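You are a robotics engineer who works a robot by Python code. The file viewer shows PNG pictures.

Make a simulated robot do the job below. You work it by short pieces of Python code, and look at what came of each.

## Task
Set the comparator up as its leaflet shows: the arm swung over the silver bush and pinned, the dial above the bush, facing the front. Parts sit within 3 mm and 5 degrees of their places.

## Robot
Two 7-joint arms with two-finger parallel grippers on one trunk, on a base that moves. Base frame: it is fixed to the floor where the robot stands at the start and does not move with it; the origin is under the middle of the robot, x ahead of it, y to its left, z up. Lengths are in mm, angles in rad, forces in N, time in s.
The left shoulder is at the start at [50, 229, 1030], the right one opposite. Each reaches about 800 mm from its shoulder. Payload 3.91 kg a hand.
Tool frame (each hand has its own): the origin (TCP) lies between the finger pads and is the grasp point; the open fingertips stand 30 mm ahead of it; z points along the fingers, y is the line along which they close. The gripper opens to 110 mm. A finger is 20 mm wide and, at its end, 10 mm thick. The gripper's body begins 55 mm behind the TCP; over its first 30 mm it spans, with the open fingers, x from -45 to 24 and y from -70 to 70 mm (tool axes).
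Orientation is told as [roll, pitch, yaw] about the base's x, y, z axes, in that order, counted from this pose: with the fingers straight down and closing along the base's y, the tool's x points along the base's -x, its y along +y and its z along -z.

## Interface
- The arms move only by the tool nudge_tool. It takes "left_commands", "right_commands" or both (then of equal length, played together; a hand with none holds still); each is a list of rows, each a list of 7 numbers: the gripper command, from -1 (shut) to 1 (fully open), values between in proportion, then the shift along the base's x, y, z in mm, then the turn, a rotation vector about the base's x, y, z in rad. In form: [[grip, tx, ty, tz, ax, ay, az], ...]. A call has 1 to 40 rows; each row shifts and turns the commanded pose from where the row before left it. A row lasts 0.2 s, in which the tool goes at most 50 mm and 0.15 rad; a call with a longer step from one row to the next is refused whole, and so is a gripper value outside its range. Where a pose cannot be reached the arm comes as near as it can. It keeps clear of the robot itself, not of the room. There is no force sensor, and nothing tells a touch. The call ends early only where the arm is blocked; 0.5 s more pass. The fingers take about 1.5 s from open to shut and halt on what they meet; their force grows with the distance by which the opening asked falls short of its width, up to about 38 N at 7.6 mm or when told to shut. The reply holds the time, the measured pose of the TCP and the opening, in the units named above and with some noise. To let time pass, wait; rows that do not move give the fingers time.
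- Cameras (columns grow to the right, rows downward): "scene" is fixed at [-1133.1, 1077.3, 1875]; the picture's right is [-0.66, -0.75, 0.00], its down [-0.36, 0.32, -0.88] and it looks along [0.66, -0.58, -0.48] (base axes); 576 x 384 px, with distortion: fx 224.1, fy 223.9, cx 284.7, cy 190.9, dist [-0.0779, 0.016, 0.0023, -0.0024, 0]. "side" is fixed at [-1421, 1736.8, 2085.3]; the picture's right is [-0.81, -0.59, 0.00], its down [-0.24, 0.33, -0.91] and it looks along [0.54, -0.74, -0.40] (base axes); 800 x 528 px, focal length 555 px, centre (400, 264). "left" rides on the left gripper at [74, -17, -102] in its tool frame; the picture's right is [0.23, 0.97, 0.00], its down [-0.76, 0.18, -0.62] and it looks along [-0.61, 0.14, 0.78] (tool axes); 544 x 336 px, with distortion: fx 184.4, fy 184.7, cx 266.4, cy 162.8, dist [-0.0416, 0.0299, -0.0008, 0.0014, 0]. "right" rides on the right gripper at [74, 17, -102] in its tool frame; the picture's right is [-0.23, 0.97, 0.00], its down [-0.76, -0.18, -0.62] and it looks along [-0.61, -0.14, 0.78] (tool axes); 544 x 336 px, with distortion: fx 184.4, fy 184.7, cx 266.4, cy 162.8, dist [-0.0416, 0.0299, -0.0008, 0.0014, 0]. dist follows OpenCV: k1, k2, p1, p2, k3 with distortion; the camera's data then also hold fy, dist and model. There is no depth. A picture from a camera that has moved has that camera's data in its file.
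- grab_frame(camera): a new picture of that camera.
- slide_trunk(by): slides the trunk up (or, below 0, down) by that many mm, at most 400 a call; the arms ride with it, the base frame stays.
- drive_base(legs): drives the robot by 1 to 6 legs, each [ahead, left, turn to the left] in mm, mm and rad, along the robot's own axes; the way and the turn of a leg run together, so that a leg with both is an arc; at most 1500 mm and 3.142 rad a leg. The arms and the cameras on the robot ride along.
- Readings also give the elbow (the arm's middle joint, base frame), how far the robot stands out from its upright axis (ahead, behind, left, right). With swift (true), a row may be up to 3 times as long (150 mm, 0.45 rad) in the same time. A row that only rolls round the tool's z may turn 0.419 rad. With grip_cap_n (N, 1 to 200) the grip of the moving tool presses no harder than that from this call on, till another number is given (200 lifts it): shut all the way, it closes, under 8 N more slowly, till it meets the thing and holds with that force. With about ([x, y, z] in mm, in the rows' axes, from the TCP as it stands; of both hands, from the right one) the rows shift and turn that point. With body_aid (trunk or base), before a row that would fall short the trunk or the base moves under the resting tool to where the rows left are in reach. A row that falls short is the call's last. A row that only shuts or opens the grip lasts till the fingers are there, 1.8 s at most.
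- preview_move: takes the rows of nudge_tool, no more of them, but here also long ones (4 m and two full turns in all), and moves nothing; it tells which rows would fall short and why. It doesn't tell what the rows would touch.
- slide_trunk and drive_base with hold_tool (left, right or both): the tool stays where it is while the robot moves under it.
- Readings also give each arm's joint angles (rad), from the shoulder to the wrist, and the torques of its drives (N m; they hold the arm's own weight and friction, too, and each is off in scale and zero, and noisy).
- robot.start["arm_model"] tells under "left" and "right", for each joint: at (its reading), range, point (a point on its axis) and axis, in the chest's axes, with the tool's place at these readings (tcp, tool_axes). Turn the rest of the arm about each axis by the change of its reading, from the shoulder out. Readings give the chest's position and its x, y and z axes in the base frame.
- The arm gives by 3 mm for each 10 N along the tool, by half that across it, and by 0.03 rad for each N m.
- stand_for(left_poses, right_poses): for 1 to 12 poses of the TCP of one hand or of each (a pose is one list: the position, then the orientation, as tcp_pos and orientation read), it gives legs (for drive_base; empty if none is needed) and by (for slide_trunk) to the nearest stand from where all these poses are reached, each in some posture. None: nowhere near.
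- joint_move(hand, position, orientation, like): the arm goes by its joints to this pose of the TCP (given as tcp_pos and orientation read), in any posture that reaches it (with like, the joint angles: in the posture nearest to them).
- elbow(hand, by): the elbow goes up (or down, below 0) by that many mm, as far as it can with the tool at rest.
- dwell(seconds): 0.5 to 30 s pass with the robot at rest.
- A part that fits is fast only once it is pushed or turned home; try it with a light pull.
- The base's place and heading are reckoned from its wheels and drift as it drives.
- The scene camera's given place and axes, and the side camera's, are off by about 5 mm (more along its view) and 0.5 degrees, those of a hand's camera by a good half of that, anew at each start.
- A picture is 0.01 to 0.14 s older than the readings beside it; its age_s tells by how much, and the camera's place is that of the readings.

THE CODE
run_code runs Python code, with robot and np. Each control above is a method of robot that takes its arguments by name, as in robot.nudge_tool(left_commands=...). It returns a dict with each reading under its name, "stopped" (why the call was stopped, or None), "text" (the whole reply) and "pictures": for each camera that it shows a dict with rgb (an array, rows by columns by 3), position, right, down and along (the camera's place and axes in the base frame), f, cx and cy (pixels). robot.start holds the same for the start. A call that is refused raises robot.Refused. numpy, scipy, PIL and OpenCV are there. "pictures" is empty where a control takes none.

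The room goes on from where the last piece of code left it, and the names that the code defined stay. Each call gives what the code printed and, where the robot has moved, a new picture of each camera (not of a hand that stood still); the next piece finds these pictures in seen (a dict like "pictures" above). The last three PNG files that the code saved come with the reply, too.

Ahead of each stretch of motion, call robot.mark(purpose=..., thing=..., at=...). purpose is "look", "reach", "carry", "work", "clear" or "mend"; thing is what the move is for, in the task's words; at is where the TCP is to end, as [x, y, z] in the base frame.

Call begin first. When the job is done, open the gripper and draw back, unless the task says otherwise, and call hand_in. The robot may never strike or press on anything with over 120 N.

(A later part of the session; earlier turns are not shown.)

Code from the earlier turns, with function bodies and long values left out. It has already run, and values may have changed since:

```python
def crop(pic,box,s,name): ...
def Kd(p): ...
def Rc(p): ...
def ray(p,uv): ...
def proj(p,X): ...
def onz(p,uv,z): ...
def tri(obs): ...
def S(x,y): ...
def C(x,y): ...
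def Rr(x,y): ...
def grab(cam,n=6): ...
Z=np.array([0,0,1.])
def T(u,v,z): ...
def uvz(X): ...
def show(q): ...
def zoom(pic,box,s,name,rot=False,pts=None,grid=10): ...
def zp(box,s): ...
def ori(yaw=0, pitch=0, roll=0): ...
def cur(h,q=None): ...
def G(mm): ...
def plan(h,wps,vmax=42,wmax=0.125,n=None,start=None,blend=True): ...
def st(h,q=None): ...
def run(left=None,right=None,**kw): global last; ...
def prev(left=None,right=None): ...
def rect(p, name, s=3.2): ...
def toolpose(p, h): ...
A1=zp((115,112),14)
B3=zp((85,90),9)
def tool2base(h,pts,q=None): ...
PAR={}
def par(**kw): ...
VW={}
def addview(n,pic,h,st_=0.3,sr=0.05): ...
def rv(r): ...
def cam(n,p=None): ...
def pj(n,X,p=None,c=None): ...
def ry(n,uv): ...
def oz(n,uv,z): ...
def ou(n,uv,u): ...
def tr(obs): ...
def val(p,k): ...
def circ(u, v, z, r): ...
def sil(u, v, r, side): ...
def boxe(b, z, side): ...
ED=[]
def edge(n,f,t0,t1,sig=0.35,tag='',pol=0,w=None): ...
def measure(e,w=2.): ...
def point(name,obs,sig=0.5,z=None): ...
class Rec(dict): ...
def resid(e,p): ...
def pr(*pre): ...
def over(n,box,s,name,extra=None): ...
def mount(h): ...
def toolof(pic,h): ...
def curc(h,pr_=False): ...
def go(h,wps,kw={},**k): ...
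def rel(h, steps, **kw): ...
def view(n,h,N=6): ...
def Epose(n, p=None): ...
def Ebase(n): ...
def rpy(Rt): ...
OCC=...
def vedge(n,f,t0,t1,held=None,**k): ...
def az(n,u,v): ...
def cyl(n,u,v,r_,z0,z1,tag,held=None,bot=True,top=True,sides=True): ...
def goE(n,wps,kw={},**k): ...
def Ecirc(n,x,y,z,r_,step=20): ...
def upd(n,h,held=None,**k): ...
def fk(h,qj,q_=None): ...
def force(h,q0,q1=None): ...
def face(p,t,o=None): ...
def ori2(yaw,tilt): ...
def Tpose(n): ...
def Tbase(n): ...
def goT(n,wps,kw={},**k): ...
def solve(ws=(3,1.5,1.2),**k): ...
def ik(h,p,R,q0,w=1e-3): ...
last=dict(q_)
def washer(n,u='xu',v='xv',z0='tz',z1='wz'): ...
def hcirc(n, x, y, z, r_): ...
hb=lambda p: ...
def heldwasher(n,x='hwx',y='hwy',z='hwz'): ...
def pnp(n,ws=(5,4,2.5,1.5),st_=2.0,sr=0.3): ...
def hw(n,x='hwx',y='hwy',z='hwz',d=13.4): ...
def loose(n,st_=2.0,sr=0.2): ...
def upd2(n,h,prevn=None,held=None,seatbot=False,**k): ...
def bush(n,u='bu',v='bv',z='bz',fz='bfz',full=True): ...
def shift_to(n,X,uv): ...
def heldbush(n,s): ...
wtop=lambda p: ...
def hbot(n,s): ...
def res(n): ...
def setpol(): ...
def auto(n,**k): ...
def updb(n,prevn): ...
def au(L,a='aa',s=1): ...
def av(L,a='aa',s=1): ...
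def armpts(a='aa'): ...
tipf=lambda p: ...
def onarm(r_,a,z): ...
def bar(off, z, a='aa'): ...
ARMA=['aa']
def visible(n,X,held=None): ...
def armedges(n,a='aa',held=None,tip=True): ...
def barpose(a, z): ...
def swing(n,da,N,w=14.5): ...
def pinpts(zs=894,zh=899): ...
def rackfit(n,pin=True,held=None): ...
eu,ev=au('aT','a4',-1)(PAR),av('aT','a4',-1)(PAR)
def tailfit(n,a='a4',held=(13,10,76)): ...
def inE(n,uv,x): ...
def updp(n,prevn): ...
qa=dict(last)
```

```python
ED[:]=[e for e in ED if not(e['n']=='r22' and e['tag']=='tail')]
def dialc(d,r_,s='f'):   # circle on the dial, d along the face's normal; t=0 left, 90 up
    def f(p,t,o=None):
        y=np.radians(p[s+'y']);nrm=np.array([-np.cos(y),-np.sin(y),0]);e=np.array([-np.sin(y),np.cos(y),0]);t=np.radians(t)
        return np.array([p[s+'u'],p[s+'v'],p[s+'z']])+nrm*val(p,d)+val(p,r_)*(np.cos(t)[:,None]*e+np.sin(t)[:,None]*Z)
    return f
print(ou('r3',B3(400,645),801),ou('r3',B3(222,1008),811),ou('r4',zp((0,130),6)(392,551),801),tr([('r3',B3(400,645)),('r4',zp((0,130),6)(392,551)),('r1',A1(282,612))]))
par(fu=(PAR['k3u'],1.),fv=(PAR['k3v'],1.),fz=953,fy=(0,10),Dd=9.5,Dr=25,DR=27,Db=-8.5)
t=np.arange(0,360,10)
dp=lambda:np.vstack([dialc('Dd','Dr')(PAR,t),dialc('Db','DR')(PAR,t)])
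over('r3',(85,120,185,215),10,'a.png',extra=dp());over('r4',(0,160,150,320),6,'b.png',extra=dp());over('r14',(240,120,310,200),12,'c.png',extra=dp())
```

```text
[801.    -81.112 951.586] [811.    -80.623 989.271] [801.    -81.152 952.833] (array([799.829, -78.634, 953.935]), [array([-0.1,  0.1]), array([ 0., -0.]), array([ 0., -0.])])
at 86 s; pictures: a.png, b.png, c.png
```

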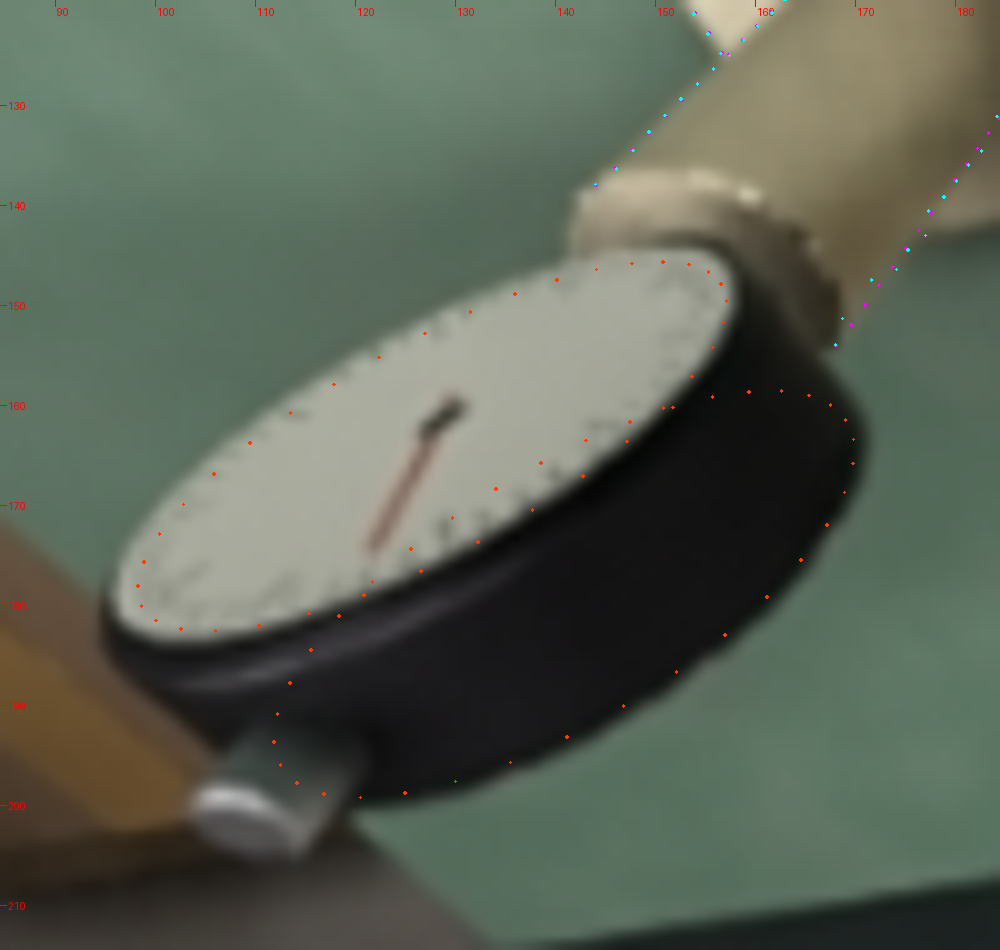

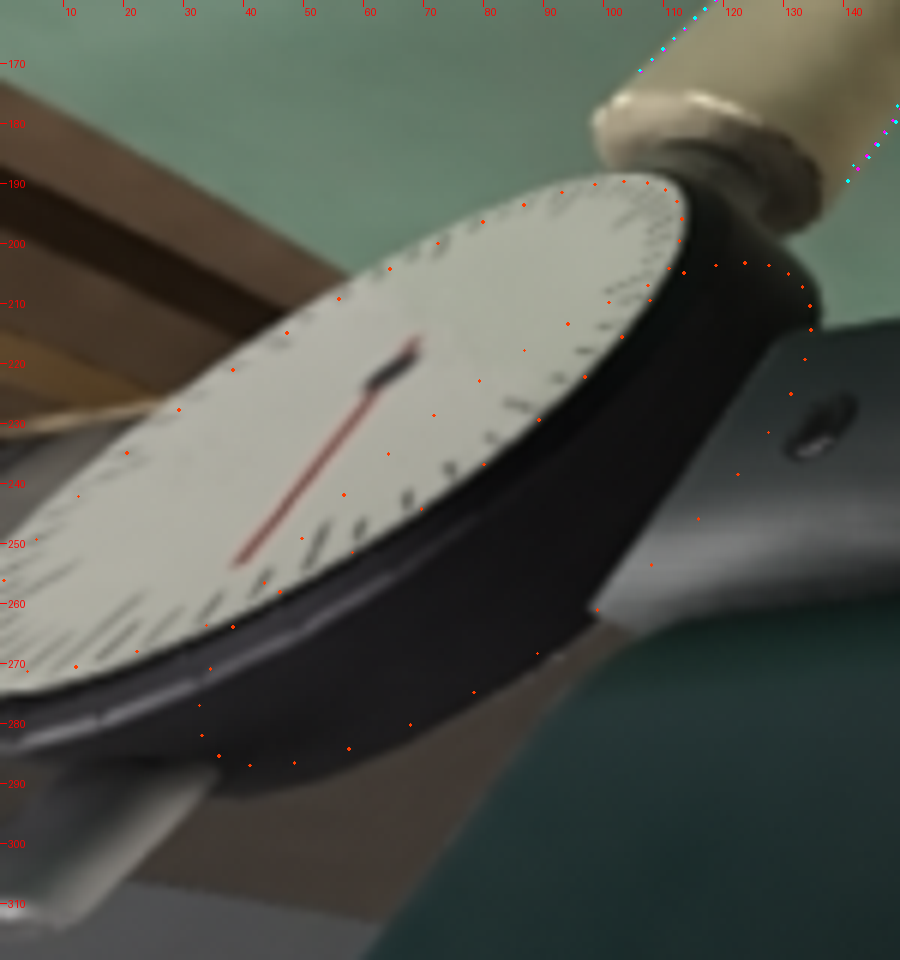

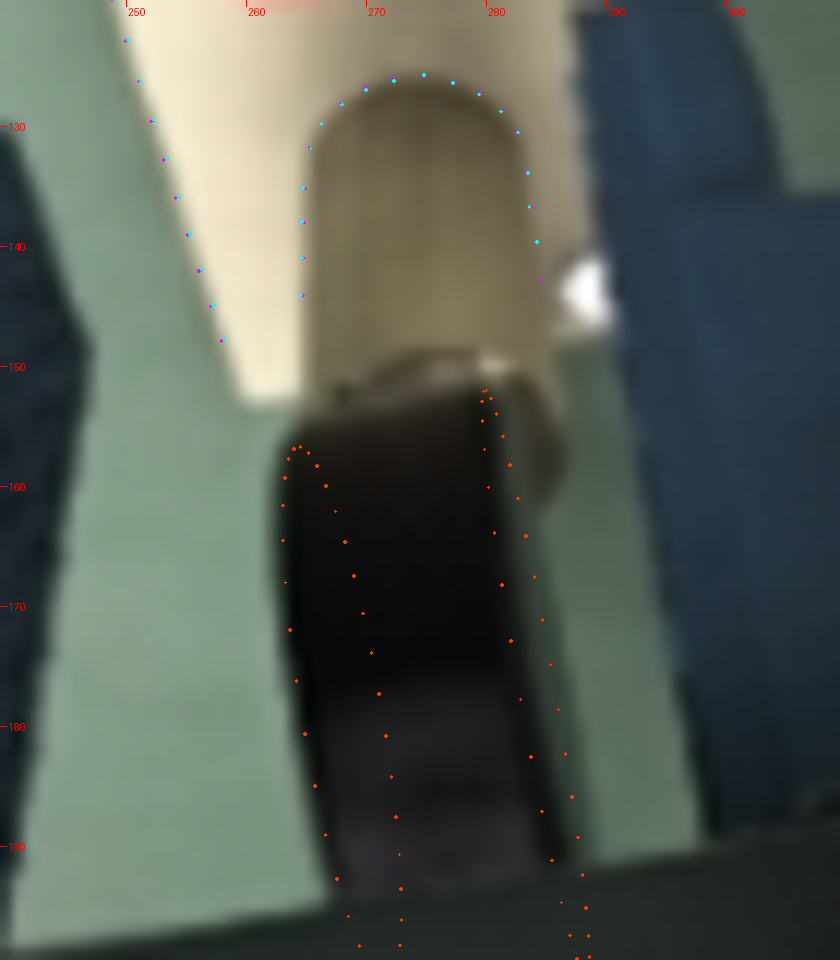

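```python
PAR.update(Dr=26.2,DR=28.2,Dd=9.6,Db=-8.7)
edge('r3',dialc('Dd','Dr'),0,352,tag='face');edge('r3',dialc('Db','DR'),-30,70,tag='back')
edge('r4',dialc('Dd','Dr'),-170,75,tag='face');edge('r4',dialc('Db','DR'),35,70,tag='back');edge('r4',dialc('Db','DR'),-50,-25,tag='back')
edge('r1',dialc('Dd','Dr'),0,345,tag='face');edge('r1',dialc('Db','DR'),-20,70,tag='back')
edge('r14',dialc('Db','DR'),15,70,tag='back',w=0.8) if False else None
edge('r6',dialc('Dd','Dr'),-90,0,tag='face')
point('knob',[('r3',zp((85,120),10)(245,822)),('r1',A1(199,768))],sig=.6)
solve((3,2.5,2,1.5,1.2));pr('f','D','k3','knob','Ky','By');res('r3');res('r4')
over('r3',(85,120,185,215),10,'a.png',extra=dp());over('r8',(0,170,70,280),9,'b.png',extra=dp());over('r14',(240,120,310,200),12,'c.png',extra=dp())
```

```text
By=0.34(0.07)  Ky=0.40(0.08)  k3u=810.82(0.44)  k3v=-79.92(0.44)  k3R=13.91(0.04)  k3z=925.00(30.00)  fu=810.76(1.00)  fv=-79.82(0.59)  fz=953.46(1.30)  fy=-0.14(0.29)  Dd=10.25(1.12)  Dr=26.12(0.16)  DR=28.79(0.25)  Db=-8.10(1.16)  knobu=808.33(3.94)  knobv=-75.98(7.14)  knobz=992.30(4.68)
BB 30 / 30 0.05 0.13 | BR 30 / 30 -0.44 0.44 | BRbot 30 / 30 0.09 0.16 | KF 30 / 30 0.11 0.12 | KL 21 / 21 0.41 0.14 | KR 9 / 9 0.16 0.04 | KB 5 / 5 -0.03 0.11 | KB 8 / 8 -0.02 0.17 | seatR 25 / 30 0.02 0.17 | k1bot 11 / 11 0.15 0.12 | k1top 21 / 21 0.13 0.22 | pegtop 9 / 9 0.02 0.32 | pegsil 3 / 4 -0.44 0.64 | pegsil 2 / 4 0.03 0.02 | k2bot 12 / 12 0.07 0.23 | k3bot 13 / 13 -0.01 0.33 | pintop 13 / 13 -0.24 0.16 | k2sil 5 / 5 0.32 0.47 | k3sil 13 / 15 0.02 0.51 | pinsil 4 / 4 0.16 0.19 | k2sil 5 / 5 -0.25 0.32 | k3sil 16 / 16 0.00 0.11 | pinsil 4 / 4 -0.17 0.38 | face 30 / 30 -0.02 0.20 | back 25 / 25 -0.06 0.22 | 
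KF 30 / 30 0.01 0.12 | KL 16 / 16 0.47 0.19 | KR 12 / 12 0.11 0.08 | KB 0 / 4  | KB 3 / 4 -0.03 0.10 | BB 23 / 30 -0.01 0.09 | BRbot 29 / 30 -0.05 0.10 | k1bot 13 / 13 0.19 0.14 | k1top 19 / 19 0.07 0.20 | pegtop 11 / 13 -0.22 0.49 | pegsil 4 / 5 -0.18 0.22 | k3sil 16 / 21 -0.08 0.50 | pegsil 5 / 5 -0.12 0.24 | k3sil 24 / 24 0.07 0.12 | k2bot 14 / 15 -0.03 0.15 | k3bot 16 / 17 -0.01 0.13 | pintop 14 / 14 -0.05 0.19 | face 30 / 30 -0.01 0.13 | back 21 / 22 0.04 0.20 | back 4 / 5 -0.01 0.09 |
at 86 s; pictures: a.png, b.png, c.png
```

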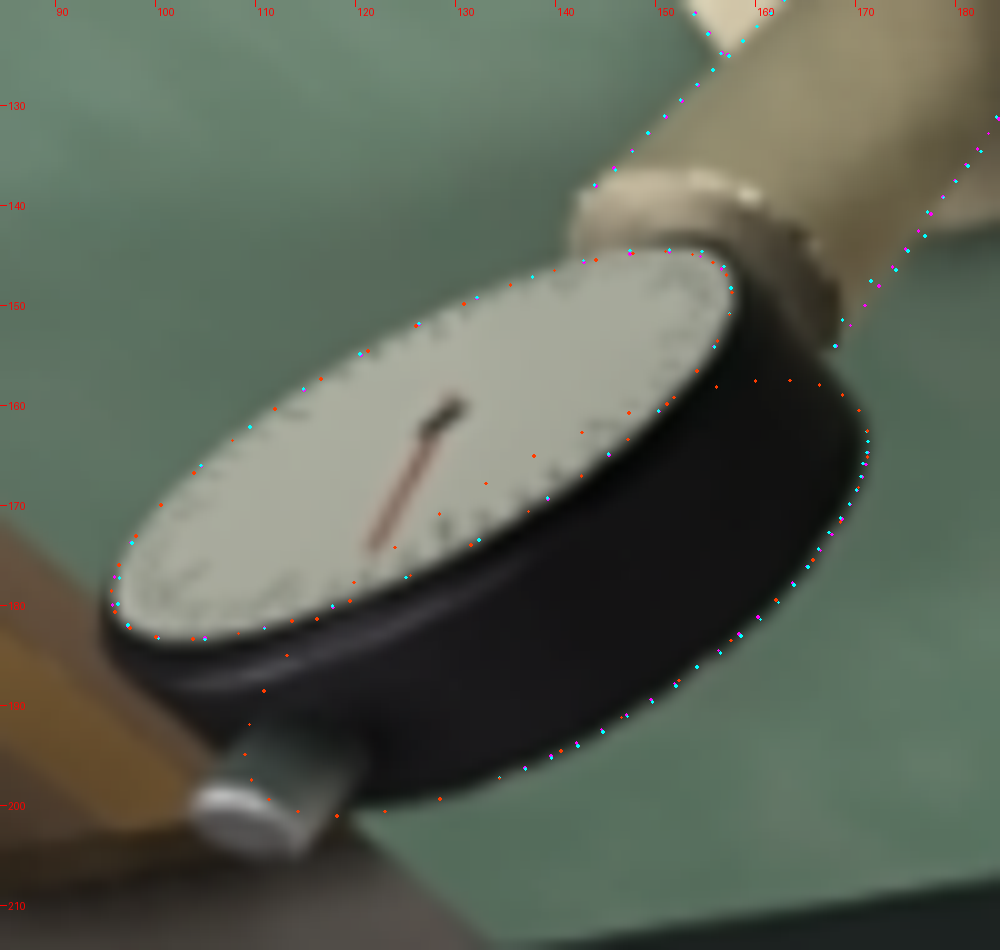

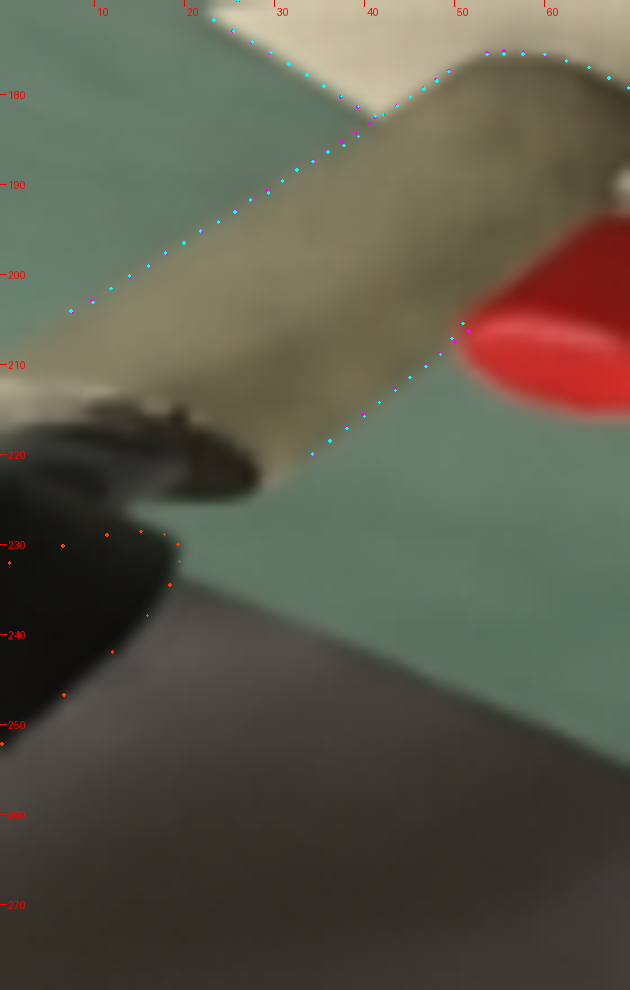

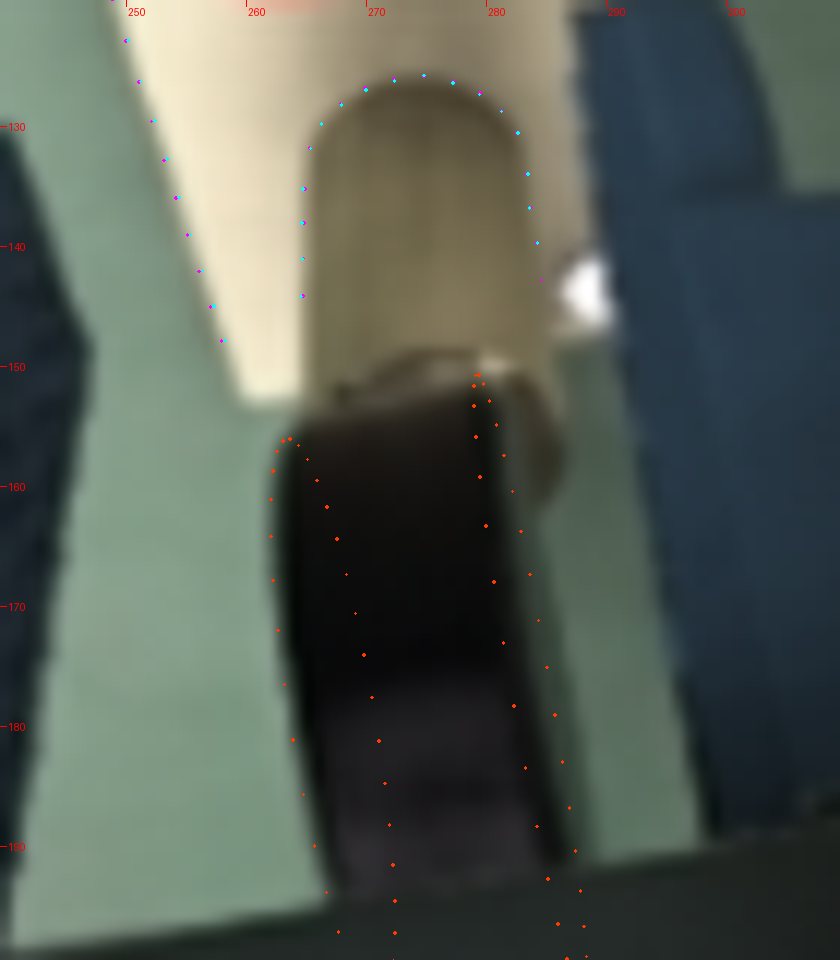

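```python
robot.mark(purpose='clear',thing='red pin',at=list(T(768,408,1085)))
rel('right',[(8,0,0,3),(8,0,0,3),(42,0,0,0),(42,0,0,10),(42,0,0,20),(42,0,0,18)])
view('r23','right');loose('r23',2,.12);auto('r23',seat=False,rack=False);pnp('r23',ws=(4,3,2,1.2),sr=.12);res('r23');print(Epose('r23')[0])
hp=lambda z:circ(eu,ev,z,'nr')(PAR,np.arange(0,360,15))
over('r23',(225,65,315,200),8,'a.png',extra=np.vstack([hp(1025.2),armpts('a4')[120:180]]))
robot.mark(purpose='reach',thing='dial',at=list(T(810.8,-79.8,972)))
rows=plan('right',[(T(772,340,1102),ori(-82),50),(T(800,40,1085),ori(-15),80),(T(810.8,-65,1060),ori(0),84),(T(810.8,-79.8,1035),ori(0),84)],start=Tbase('r23'),vmax=42)
pv_=robot.preview_move(right_commands=rows)['text'];assert 'short' not in pv_,pv_
run(right=rows)
view('r24','right');loose('r24',2,.12)
over('r24',(195,40,345,200),7,'b.png',extra=dp())
```

```text
right t 88.2 uvz [ 769.4  409.4 1086.1] rpy(table) [ -0.11  -0.29 -89.93] open 41.9 stopped None 
   q [1.901, -0.117, -1.861, 1.23, -1.147, 1.393, -0.3] tau [14.16, 1.82, 5.0, -2.72, 0.17, 0.06, -0.04]
right by camera [ 768.69  409.38 1086.86] [ -0.14  -0.17 -89.96]
BF 6 / 6 -0.04 0.10 | BF 11 / 11 0.00 0.10 | BB 30 / 30 0.03 0.21 | BL 30 / 30 -0.00 0.11 | 
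[ 769.856  410.398 1086.596]
right t 92.2 uvz [ 809.   -80.3 1035.5] rpy(table) [ 0.06 -0.06 -0.2 ] open 83.8 stopped None 
   q [1.838, 1.091, -1.948, 1.559, -1.445, 1.433, -2.693] tau [11.94, -2.99, 5.96, -0.99, 0.13, 0.1, -0.02]
at 92 s; pictures: scene, right, side, a.png, b.png
```

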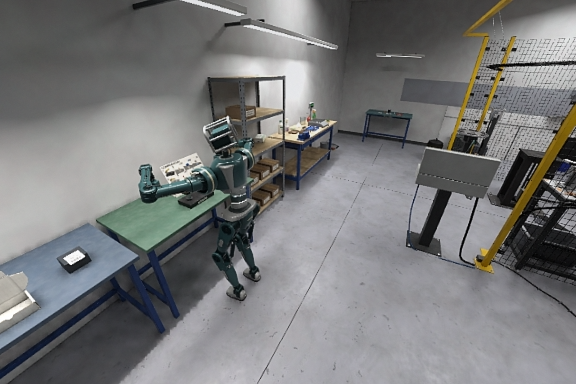

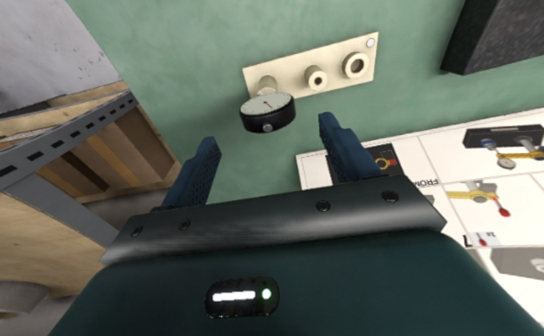

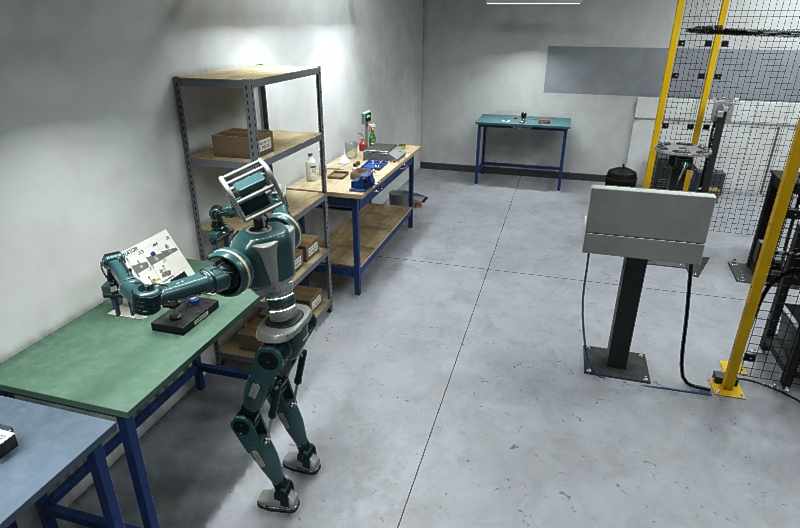

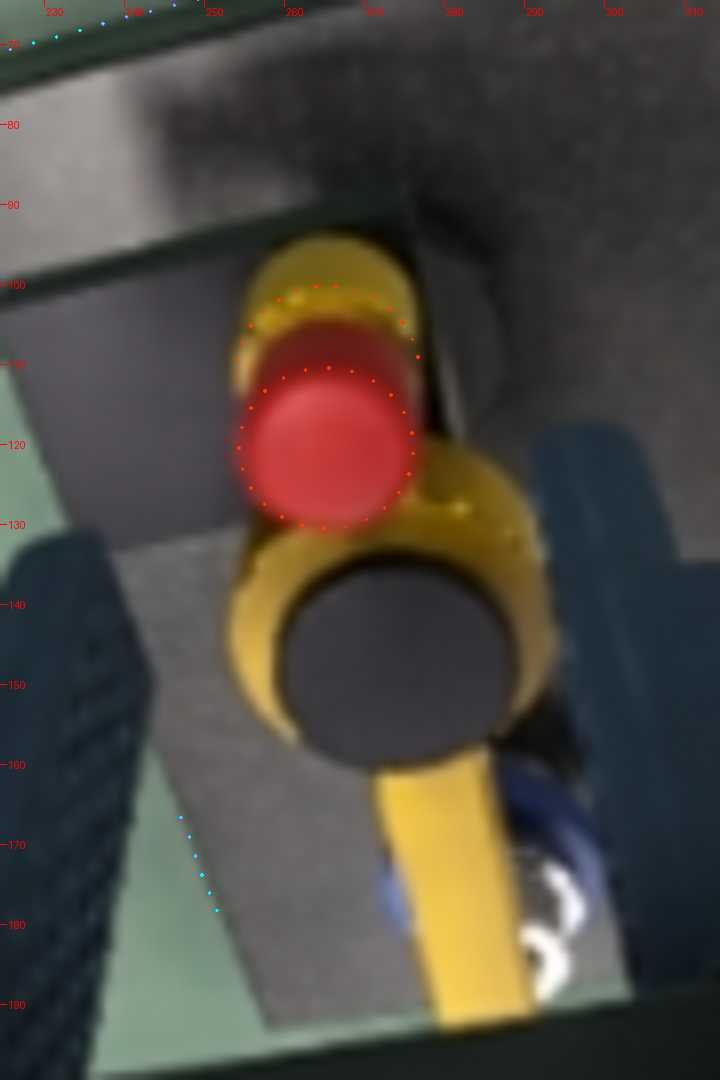

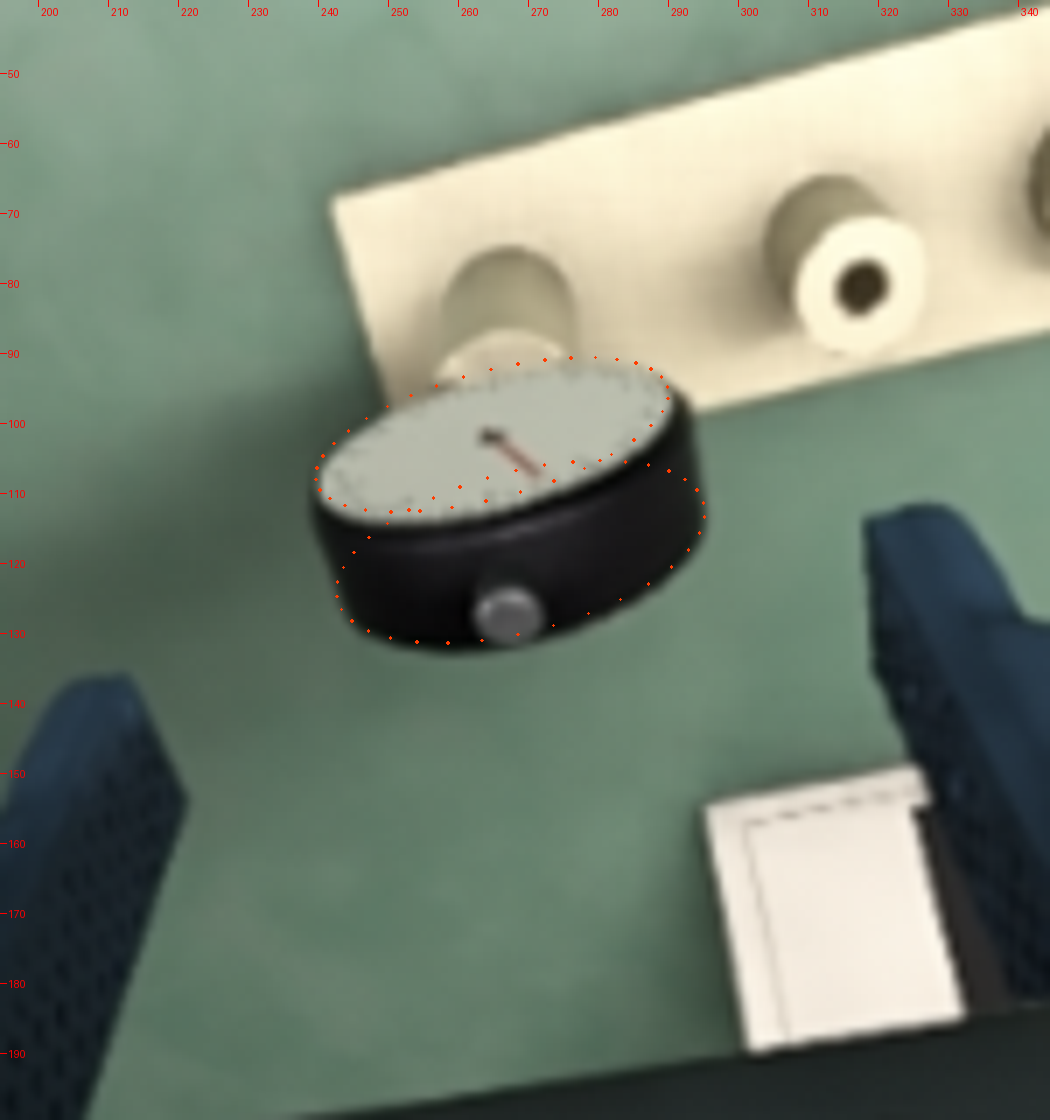

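```python
OCC.pop('pin');PAR['k2z']=896
def dialfit(n,held=None):
    view(n,'right') if n not in VW else None
    loose(n,2,.12);auto(n,held=held,seat=False);pnp(n,ws=(4,3,2),sr=.12)
    vedge(n,circ('k1u','k1v','k1z','k1r'),0,350,held,tag='k1hole',w=2);vedge(n,circ('k2u','k2v','k2z','k2r'),0,340,held,tag='k2hole',w=2)
par(k2r=4.9)
dialfit('r24');edge('r24',dialc('Dd','Dr'),0,352,tag='face',w=2);edge('r24',dialc('Db','DR'),10,70,tag='back',w=2);edge('r24',dialc('Db','DR'),110,170,tag='back',w=2)
solve((2,1.5,1.2));res('r24');pr('f','D','k3','k2');print(Tpose('r24')[0],rpy(Tpose('r24')[1]))
du=PAR['fu']-(PAR['Dd']+PAR['Db'])/2+.2
assert abs(PAR['fy'])<3
goT('r24',[(T(du,PAR['fv'],PAR['fz']+18.5),ori(0),76)],vmax=14)
dialfit('r25');pnp('r25',ws=(1.5,1.2),sr=.12);res('r25');eo,Rt=Epose('r25');print(eo,rpy(Rt),Tpose('r25')[0],'dial centre in E',(np.array([PAR['fu'],PAR['fv'],PAR['fz']])-eo)@Rt)
over('r25',(195,70,345,200),8,'a.png',extra=dp())
```

```text
BB 30 / 30 0.01 0.12 | BR 30 / 30 -0.04 0.07 | KF 30 / 30 0.12 0.13 | KB 30 / 30 -0.05 0.09 | KL 23 / 23 0.50 0.13 | KR 7 / 7 0.40 0.12 | k1bot 13 / 14 0.06 0.10 | k2bot 10 / 10 -0.18 0.21 | k2sil 4 / 4 -0.07 0.64 | k2sil 2 / 4 -0.47 0.64 | k3bot 4 / 4 0.03 0.16 | k1hole 21 / 21 -0.25 0.41 | k2hole 11 / 11 -0.00 0.38 | face 27 / 30 -0.23 0.34 | back 11 / 11 0.07 0.11 | back 9 / 9 0.04 0.14 | 
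k2u=810.56(0.39)  k2v=-14.73(0.36)  k2R=11.92(0.03)  k2z=894.50(1.51)  k3u=810.94(0.43)  k3v=-80.01(0.42)  k3R=13.92(0.04)  k3z=925.00(30.00)  fu=810.76(1.00)  fv=-79.56(0.44)  fz=953.52(1.28)  fy=0.03(0.25)  Dd=10.22(1.10)  Dr=26.16(0.13)  DR=28.56(0.17)  Db=-8.27(1.12)  k2r=4.46(0.21)
[ 809.549  -80.35  1035.311] [ 0.162 -0.051 -0.112]
right t 94.0 uvz [810.  -78.7 970. ] rpy(table) [ 0.06  0.   -0.2 ] open 76.4 stopped None 
   q [1.714, 1.059, -1.995, 1.525, -1.482, 1.276, -2.691] tau [11.71, -1.77, 5.67, -0.86, 0.11, 0.03, -0.05]
BR 30 / 30 -0.11 0.09 | KF 30 / 30 0.13 0.08 | KB 5 / 5 -0.24 0.08 | KB 27 / 27 -0.04 0.10 | KL 28 / 28 0.68 0.10 | KR 10 / 10 0.56 0.09 | k1bot 17 / 17 0.11 0.22 | k2bot 13 / 13 -0.22 0.21 | k2sil 4 / 5 -0.23 0.40 | k2sil 2 / 5 0.48 0.47 | k3bot 14 / 14 0.10 0.34 | k1hole 26 / 26 -0.21 0.57 | k2hole 13 / 13 0.07 0.32 | 
[809.581 -78.394 972.032] [ 0.012  0.008 -0.109] [811.17  -79.24  970.929] dial centre in E [-1.186 -1.171 18.515]
at 94 s; pictures: scene, right, side, a.png
```

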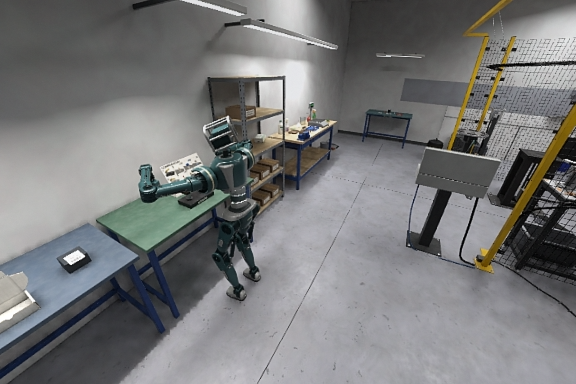

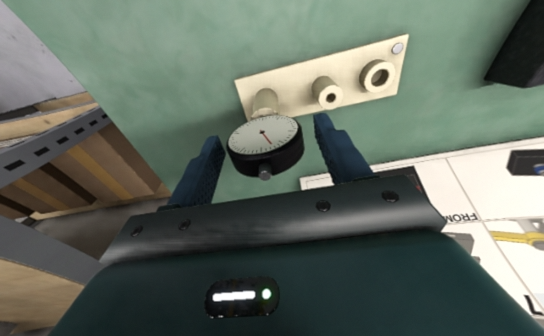

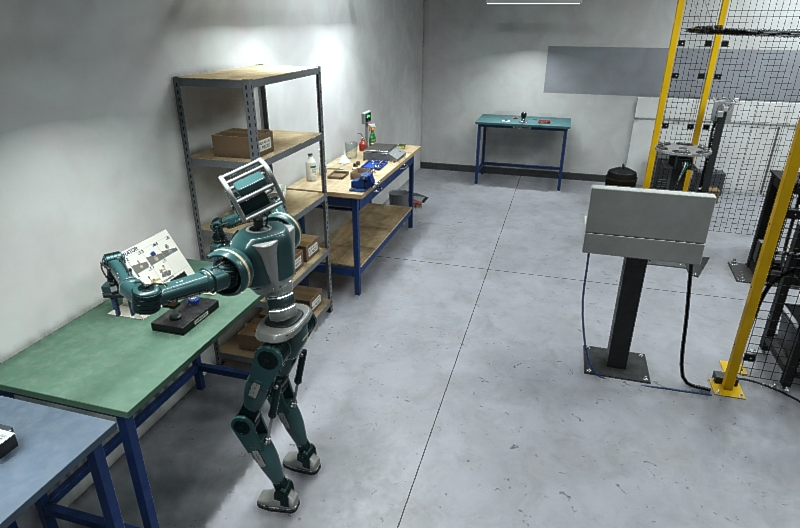

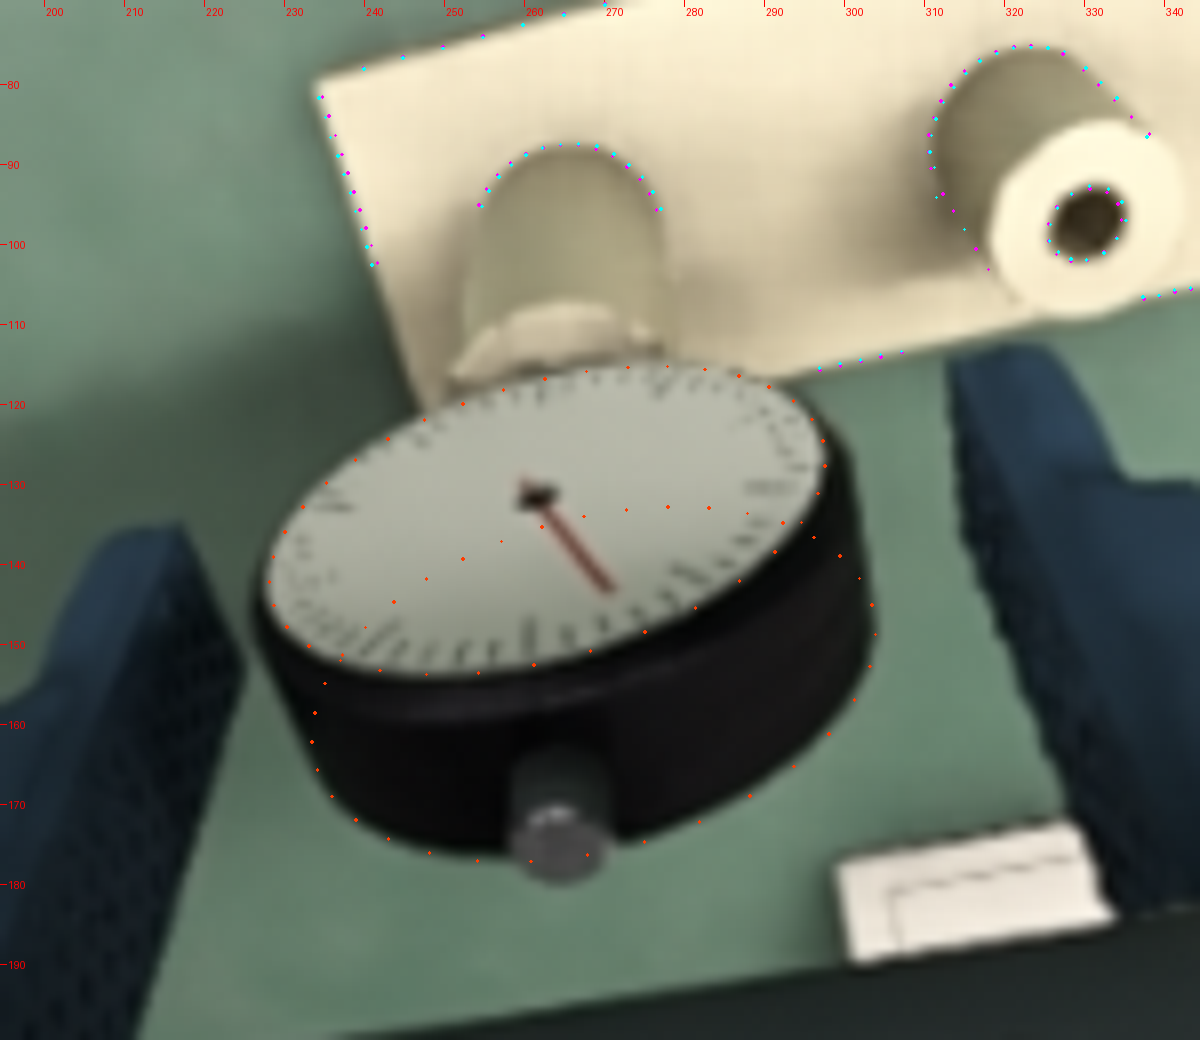

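```python
rel('right',[(62,0,0,0),(48,0,0,0),(48,0,0,0)])
dialfit('r26',held=(30,-18,50));pnp('r26',ws=(1.5,1.2),sr=.12);eo,Rt=Epose('r26');print(eo,rpy(Rt),'socket axis in E',[(np.array([PAR['k3u'],PAR['k3v'],z])-eo)@Rt for z in (953.5,919,858)])
over('r26',(215,80,320,190),9,'a.png',extra=dp())
assert 54<last['right_opening']<60
qa=dict(last)
robot.mark(purpose='carry',thing='dial',at=list(T(768,246,1058)))
rel('right',[(48,0,0,6),(48,0,0,12),(48,0,0,18),(48,0,0,20),(48,0,0,20)])
print('F',force('right',qa))
OCC.pop('dial')
dialfit('r27',held=(30,-18,50));pnp('r27',ws=(1.5,1.2),sr=.12);eo,Rt=Epose('r27');print(eo,rpy(Rt))
zoom(VW['r27']['pic'],(225,70,305,190),10,'b.png',grid=5)
```

```text
right t 95.1 uvz [809.9 -78.9 969.9] rpy(table) [ 0.06  0.   -0.2 ] open 56.9 stopped None 
   q [1.714, 1.061, -1.995, 1.527, -1.484, 1.276, -2.691] tau [12.09, -2.01, 5.75, -1.04, 0.22, 0.03, -0.06]
right by camera [810.29 -78.55 971.73] [ 0.02  0.05 -0.14]
[809.484 -78.519 971.567] [ 0.031  0.012 -0.127] socket axis in E [array([-1.468, -1.501, 18.066]), array([-1.476, -1.519, 52.566]), array([ -1.489,  -1.552, 113.566])]
right t 96.5 uvz [ 809.2  -79.1 1047.3] rpy(table) [ 0.06 -0.06 -0.2 ] open 56.9 stopped None 
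   q [1.84, 1.087, -1.922, 1.552, -1.442, 1.463, -2.693] tau [12.24, -3.26, 6.41, -1.74, 0.21, 0.1, -0.1]
right by camera [ 810.94  -79.64 1049.21] [ 0.01  0.07 -0.11]
F [0.3 0.  1.3]
[ 809.555  -78.04  1048.882] [-0.124  0.027 -0.14 ]
at 97 s; pictures: scene, right, side, a.png, b.png
```

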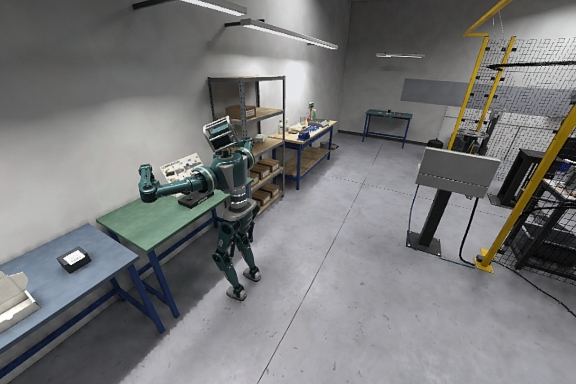

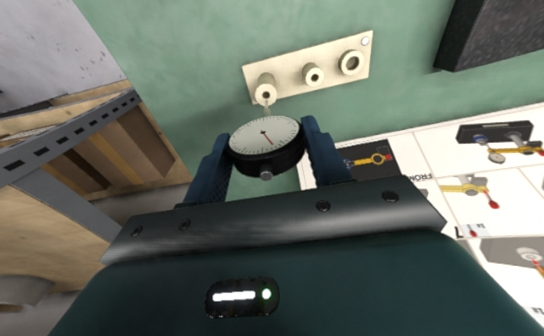

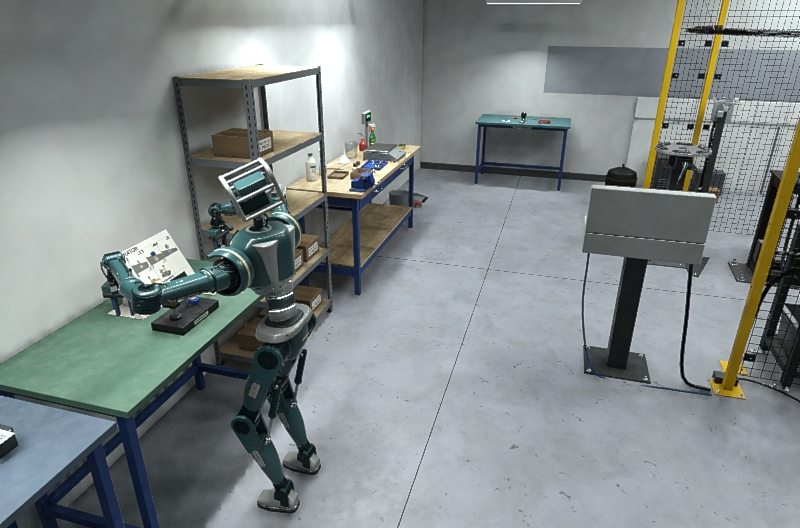

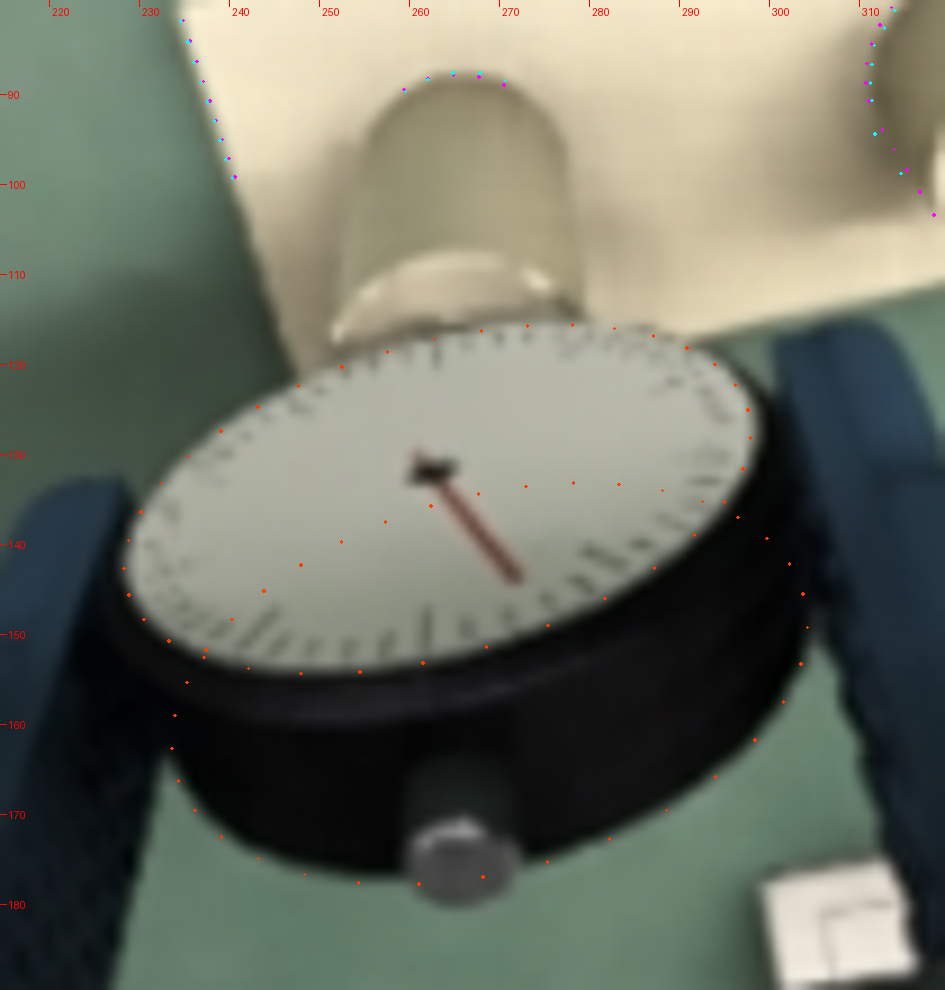

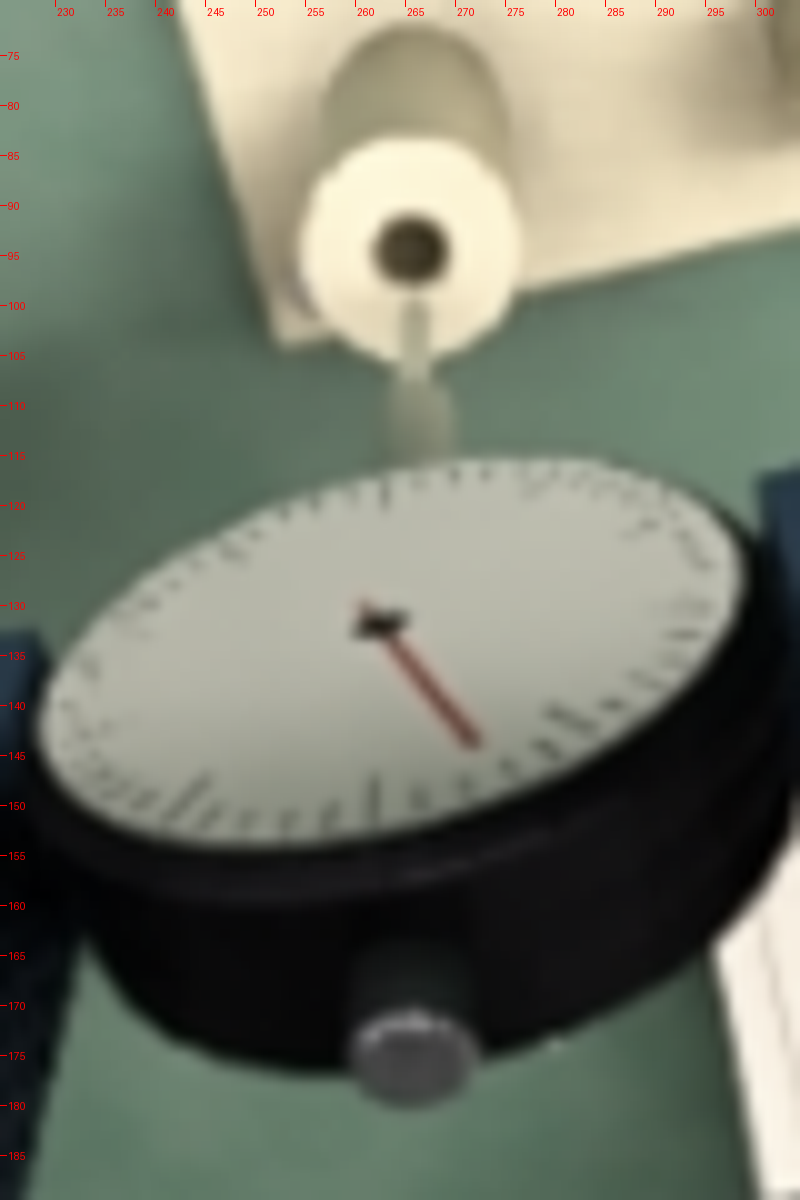

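```python
for uv,x in [((265.9,99.3),0),((266,104),-1.4),((266.3,108),1),((266.4,113),-1.4),((265.4,175.3),-1.4)]: print(uv,inE('r27',uv,x))
tp=inE('r27',(265.9,99.3),0);stemE=np.array([-1.5,tp[1]-.35,tp[2]]);print(stemE)
par(a5=-89.7);ARMA[0]='a5'
tu,tv=au('aL','a5')(PAR),av('aL','a5')(PAR);print(tu,tv)
zh=PAR['az1']+stemE[2]+12
assert 100<stemE[2]<120
Y=0.35
rows=plan('right',[(T(808,-55,1090),ori(0),48),(T(790,90,zh+14),ori(Y),48),(T(tu+1,tv-30,zh+16),ori(Y),48),(T(tu+stemE[0],tv-stemE[1],zh),ori(Y),48)],start=Ebase('r27'),vmax=36)
pv_=robot.preview_move(right_commands=rows)['text'];assert 'short' not in pv_,pv_
run(right=rows)
view('r28','right');loose('r28',2,.12)
zoom(VW['r28']['pic'],(235,65,305,135),14,'a.png',grid=5);over('r28',(130,30,480,200),4,'b.png',extra=armpts('a5'))
```

```text
(265.9, 99.3) [  0.     -0.631 111.71 ]
(266, 104) [ -1.4    -0.814 100.643]
(266.3, 108) [ 1.     0.108 82.774]
(266.4, 113) [-1.4   -0.342 75.752]
(265.4, 175.3) [ -1.4    -0.959 -17.563]
[ -1.5    -0.981 111.71 ]
768.4159521801739 246.12130396357546
right t 99.5 uvz [ 766.4  246.7 1126.1] rpy(table) [0.46 0.11 0.2 ] open 56.9 stopped None 
   q [1.963, 0.41, -1.796, 1.669, -1.213, 1.475, -1.934] tau [13.79, -0.49, 6.32, -2.79, 0.16, -0.02, -0.11]
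at 99 s; pictures: scene, right, side, a.png, b.png
```

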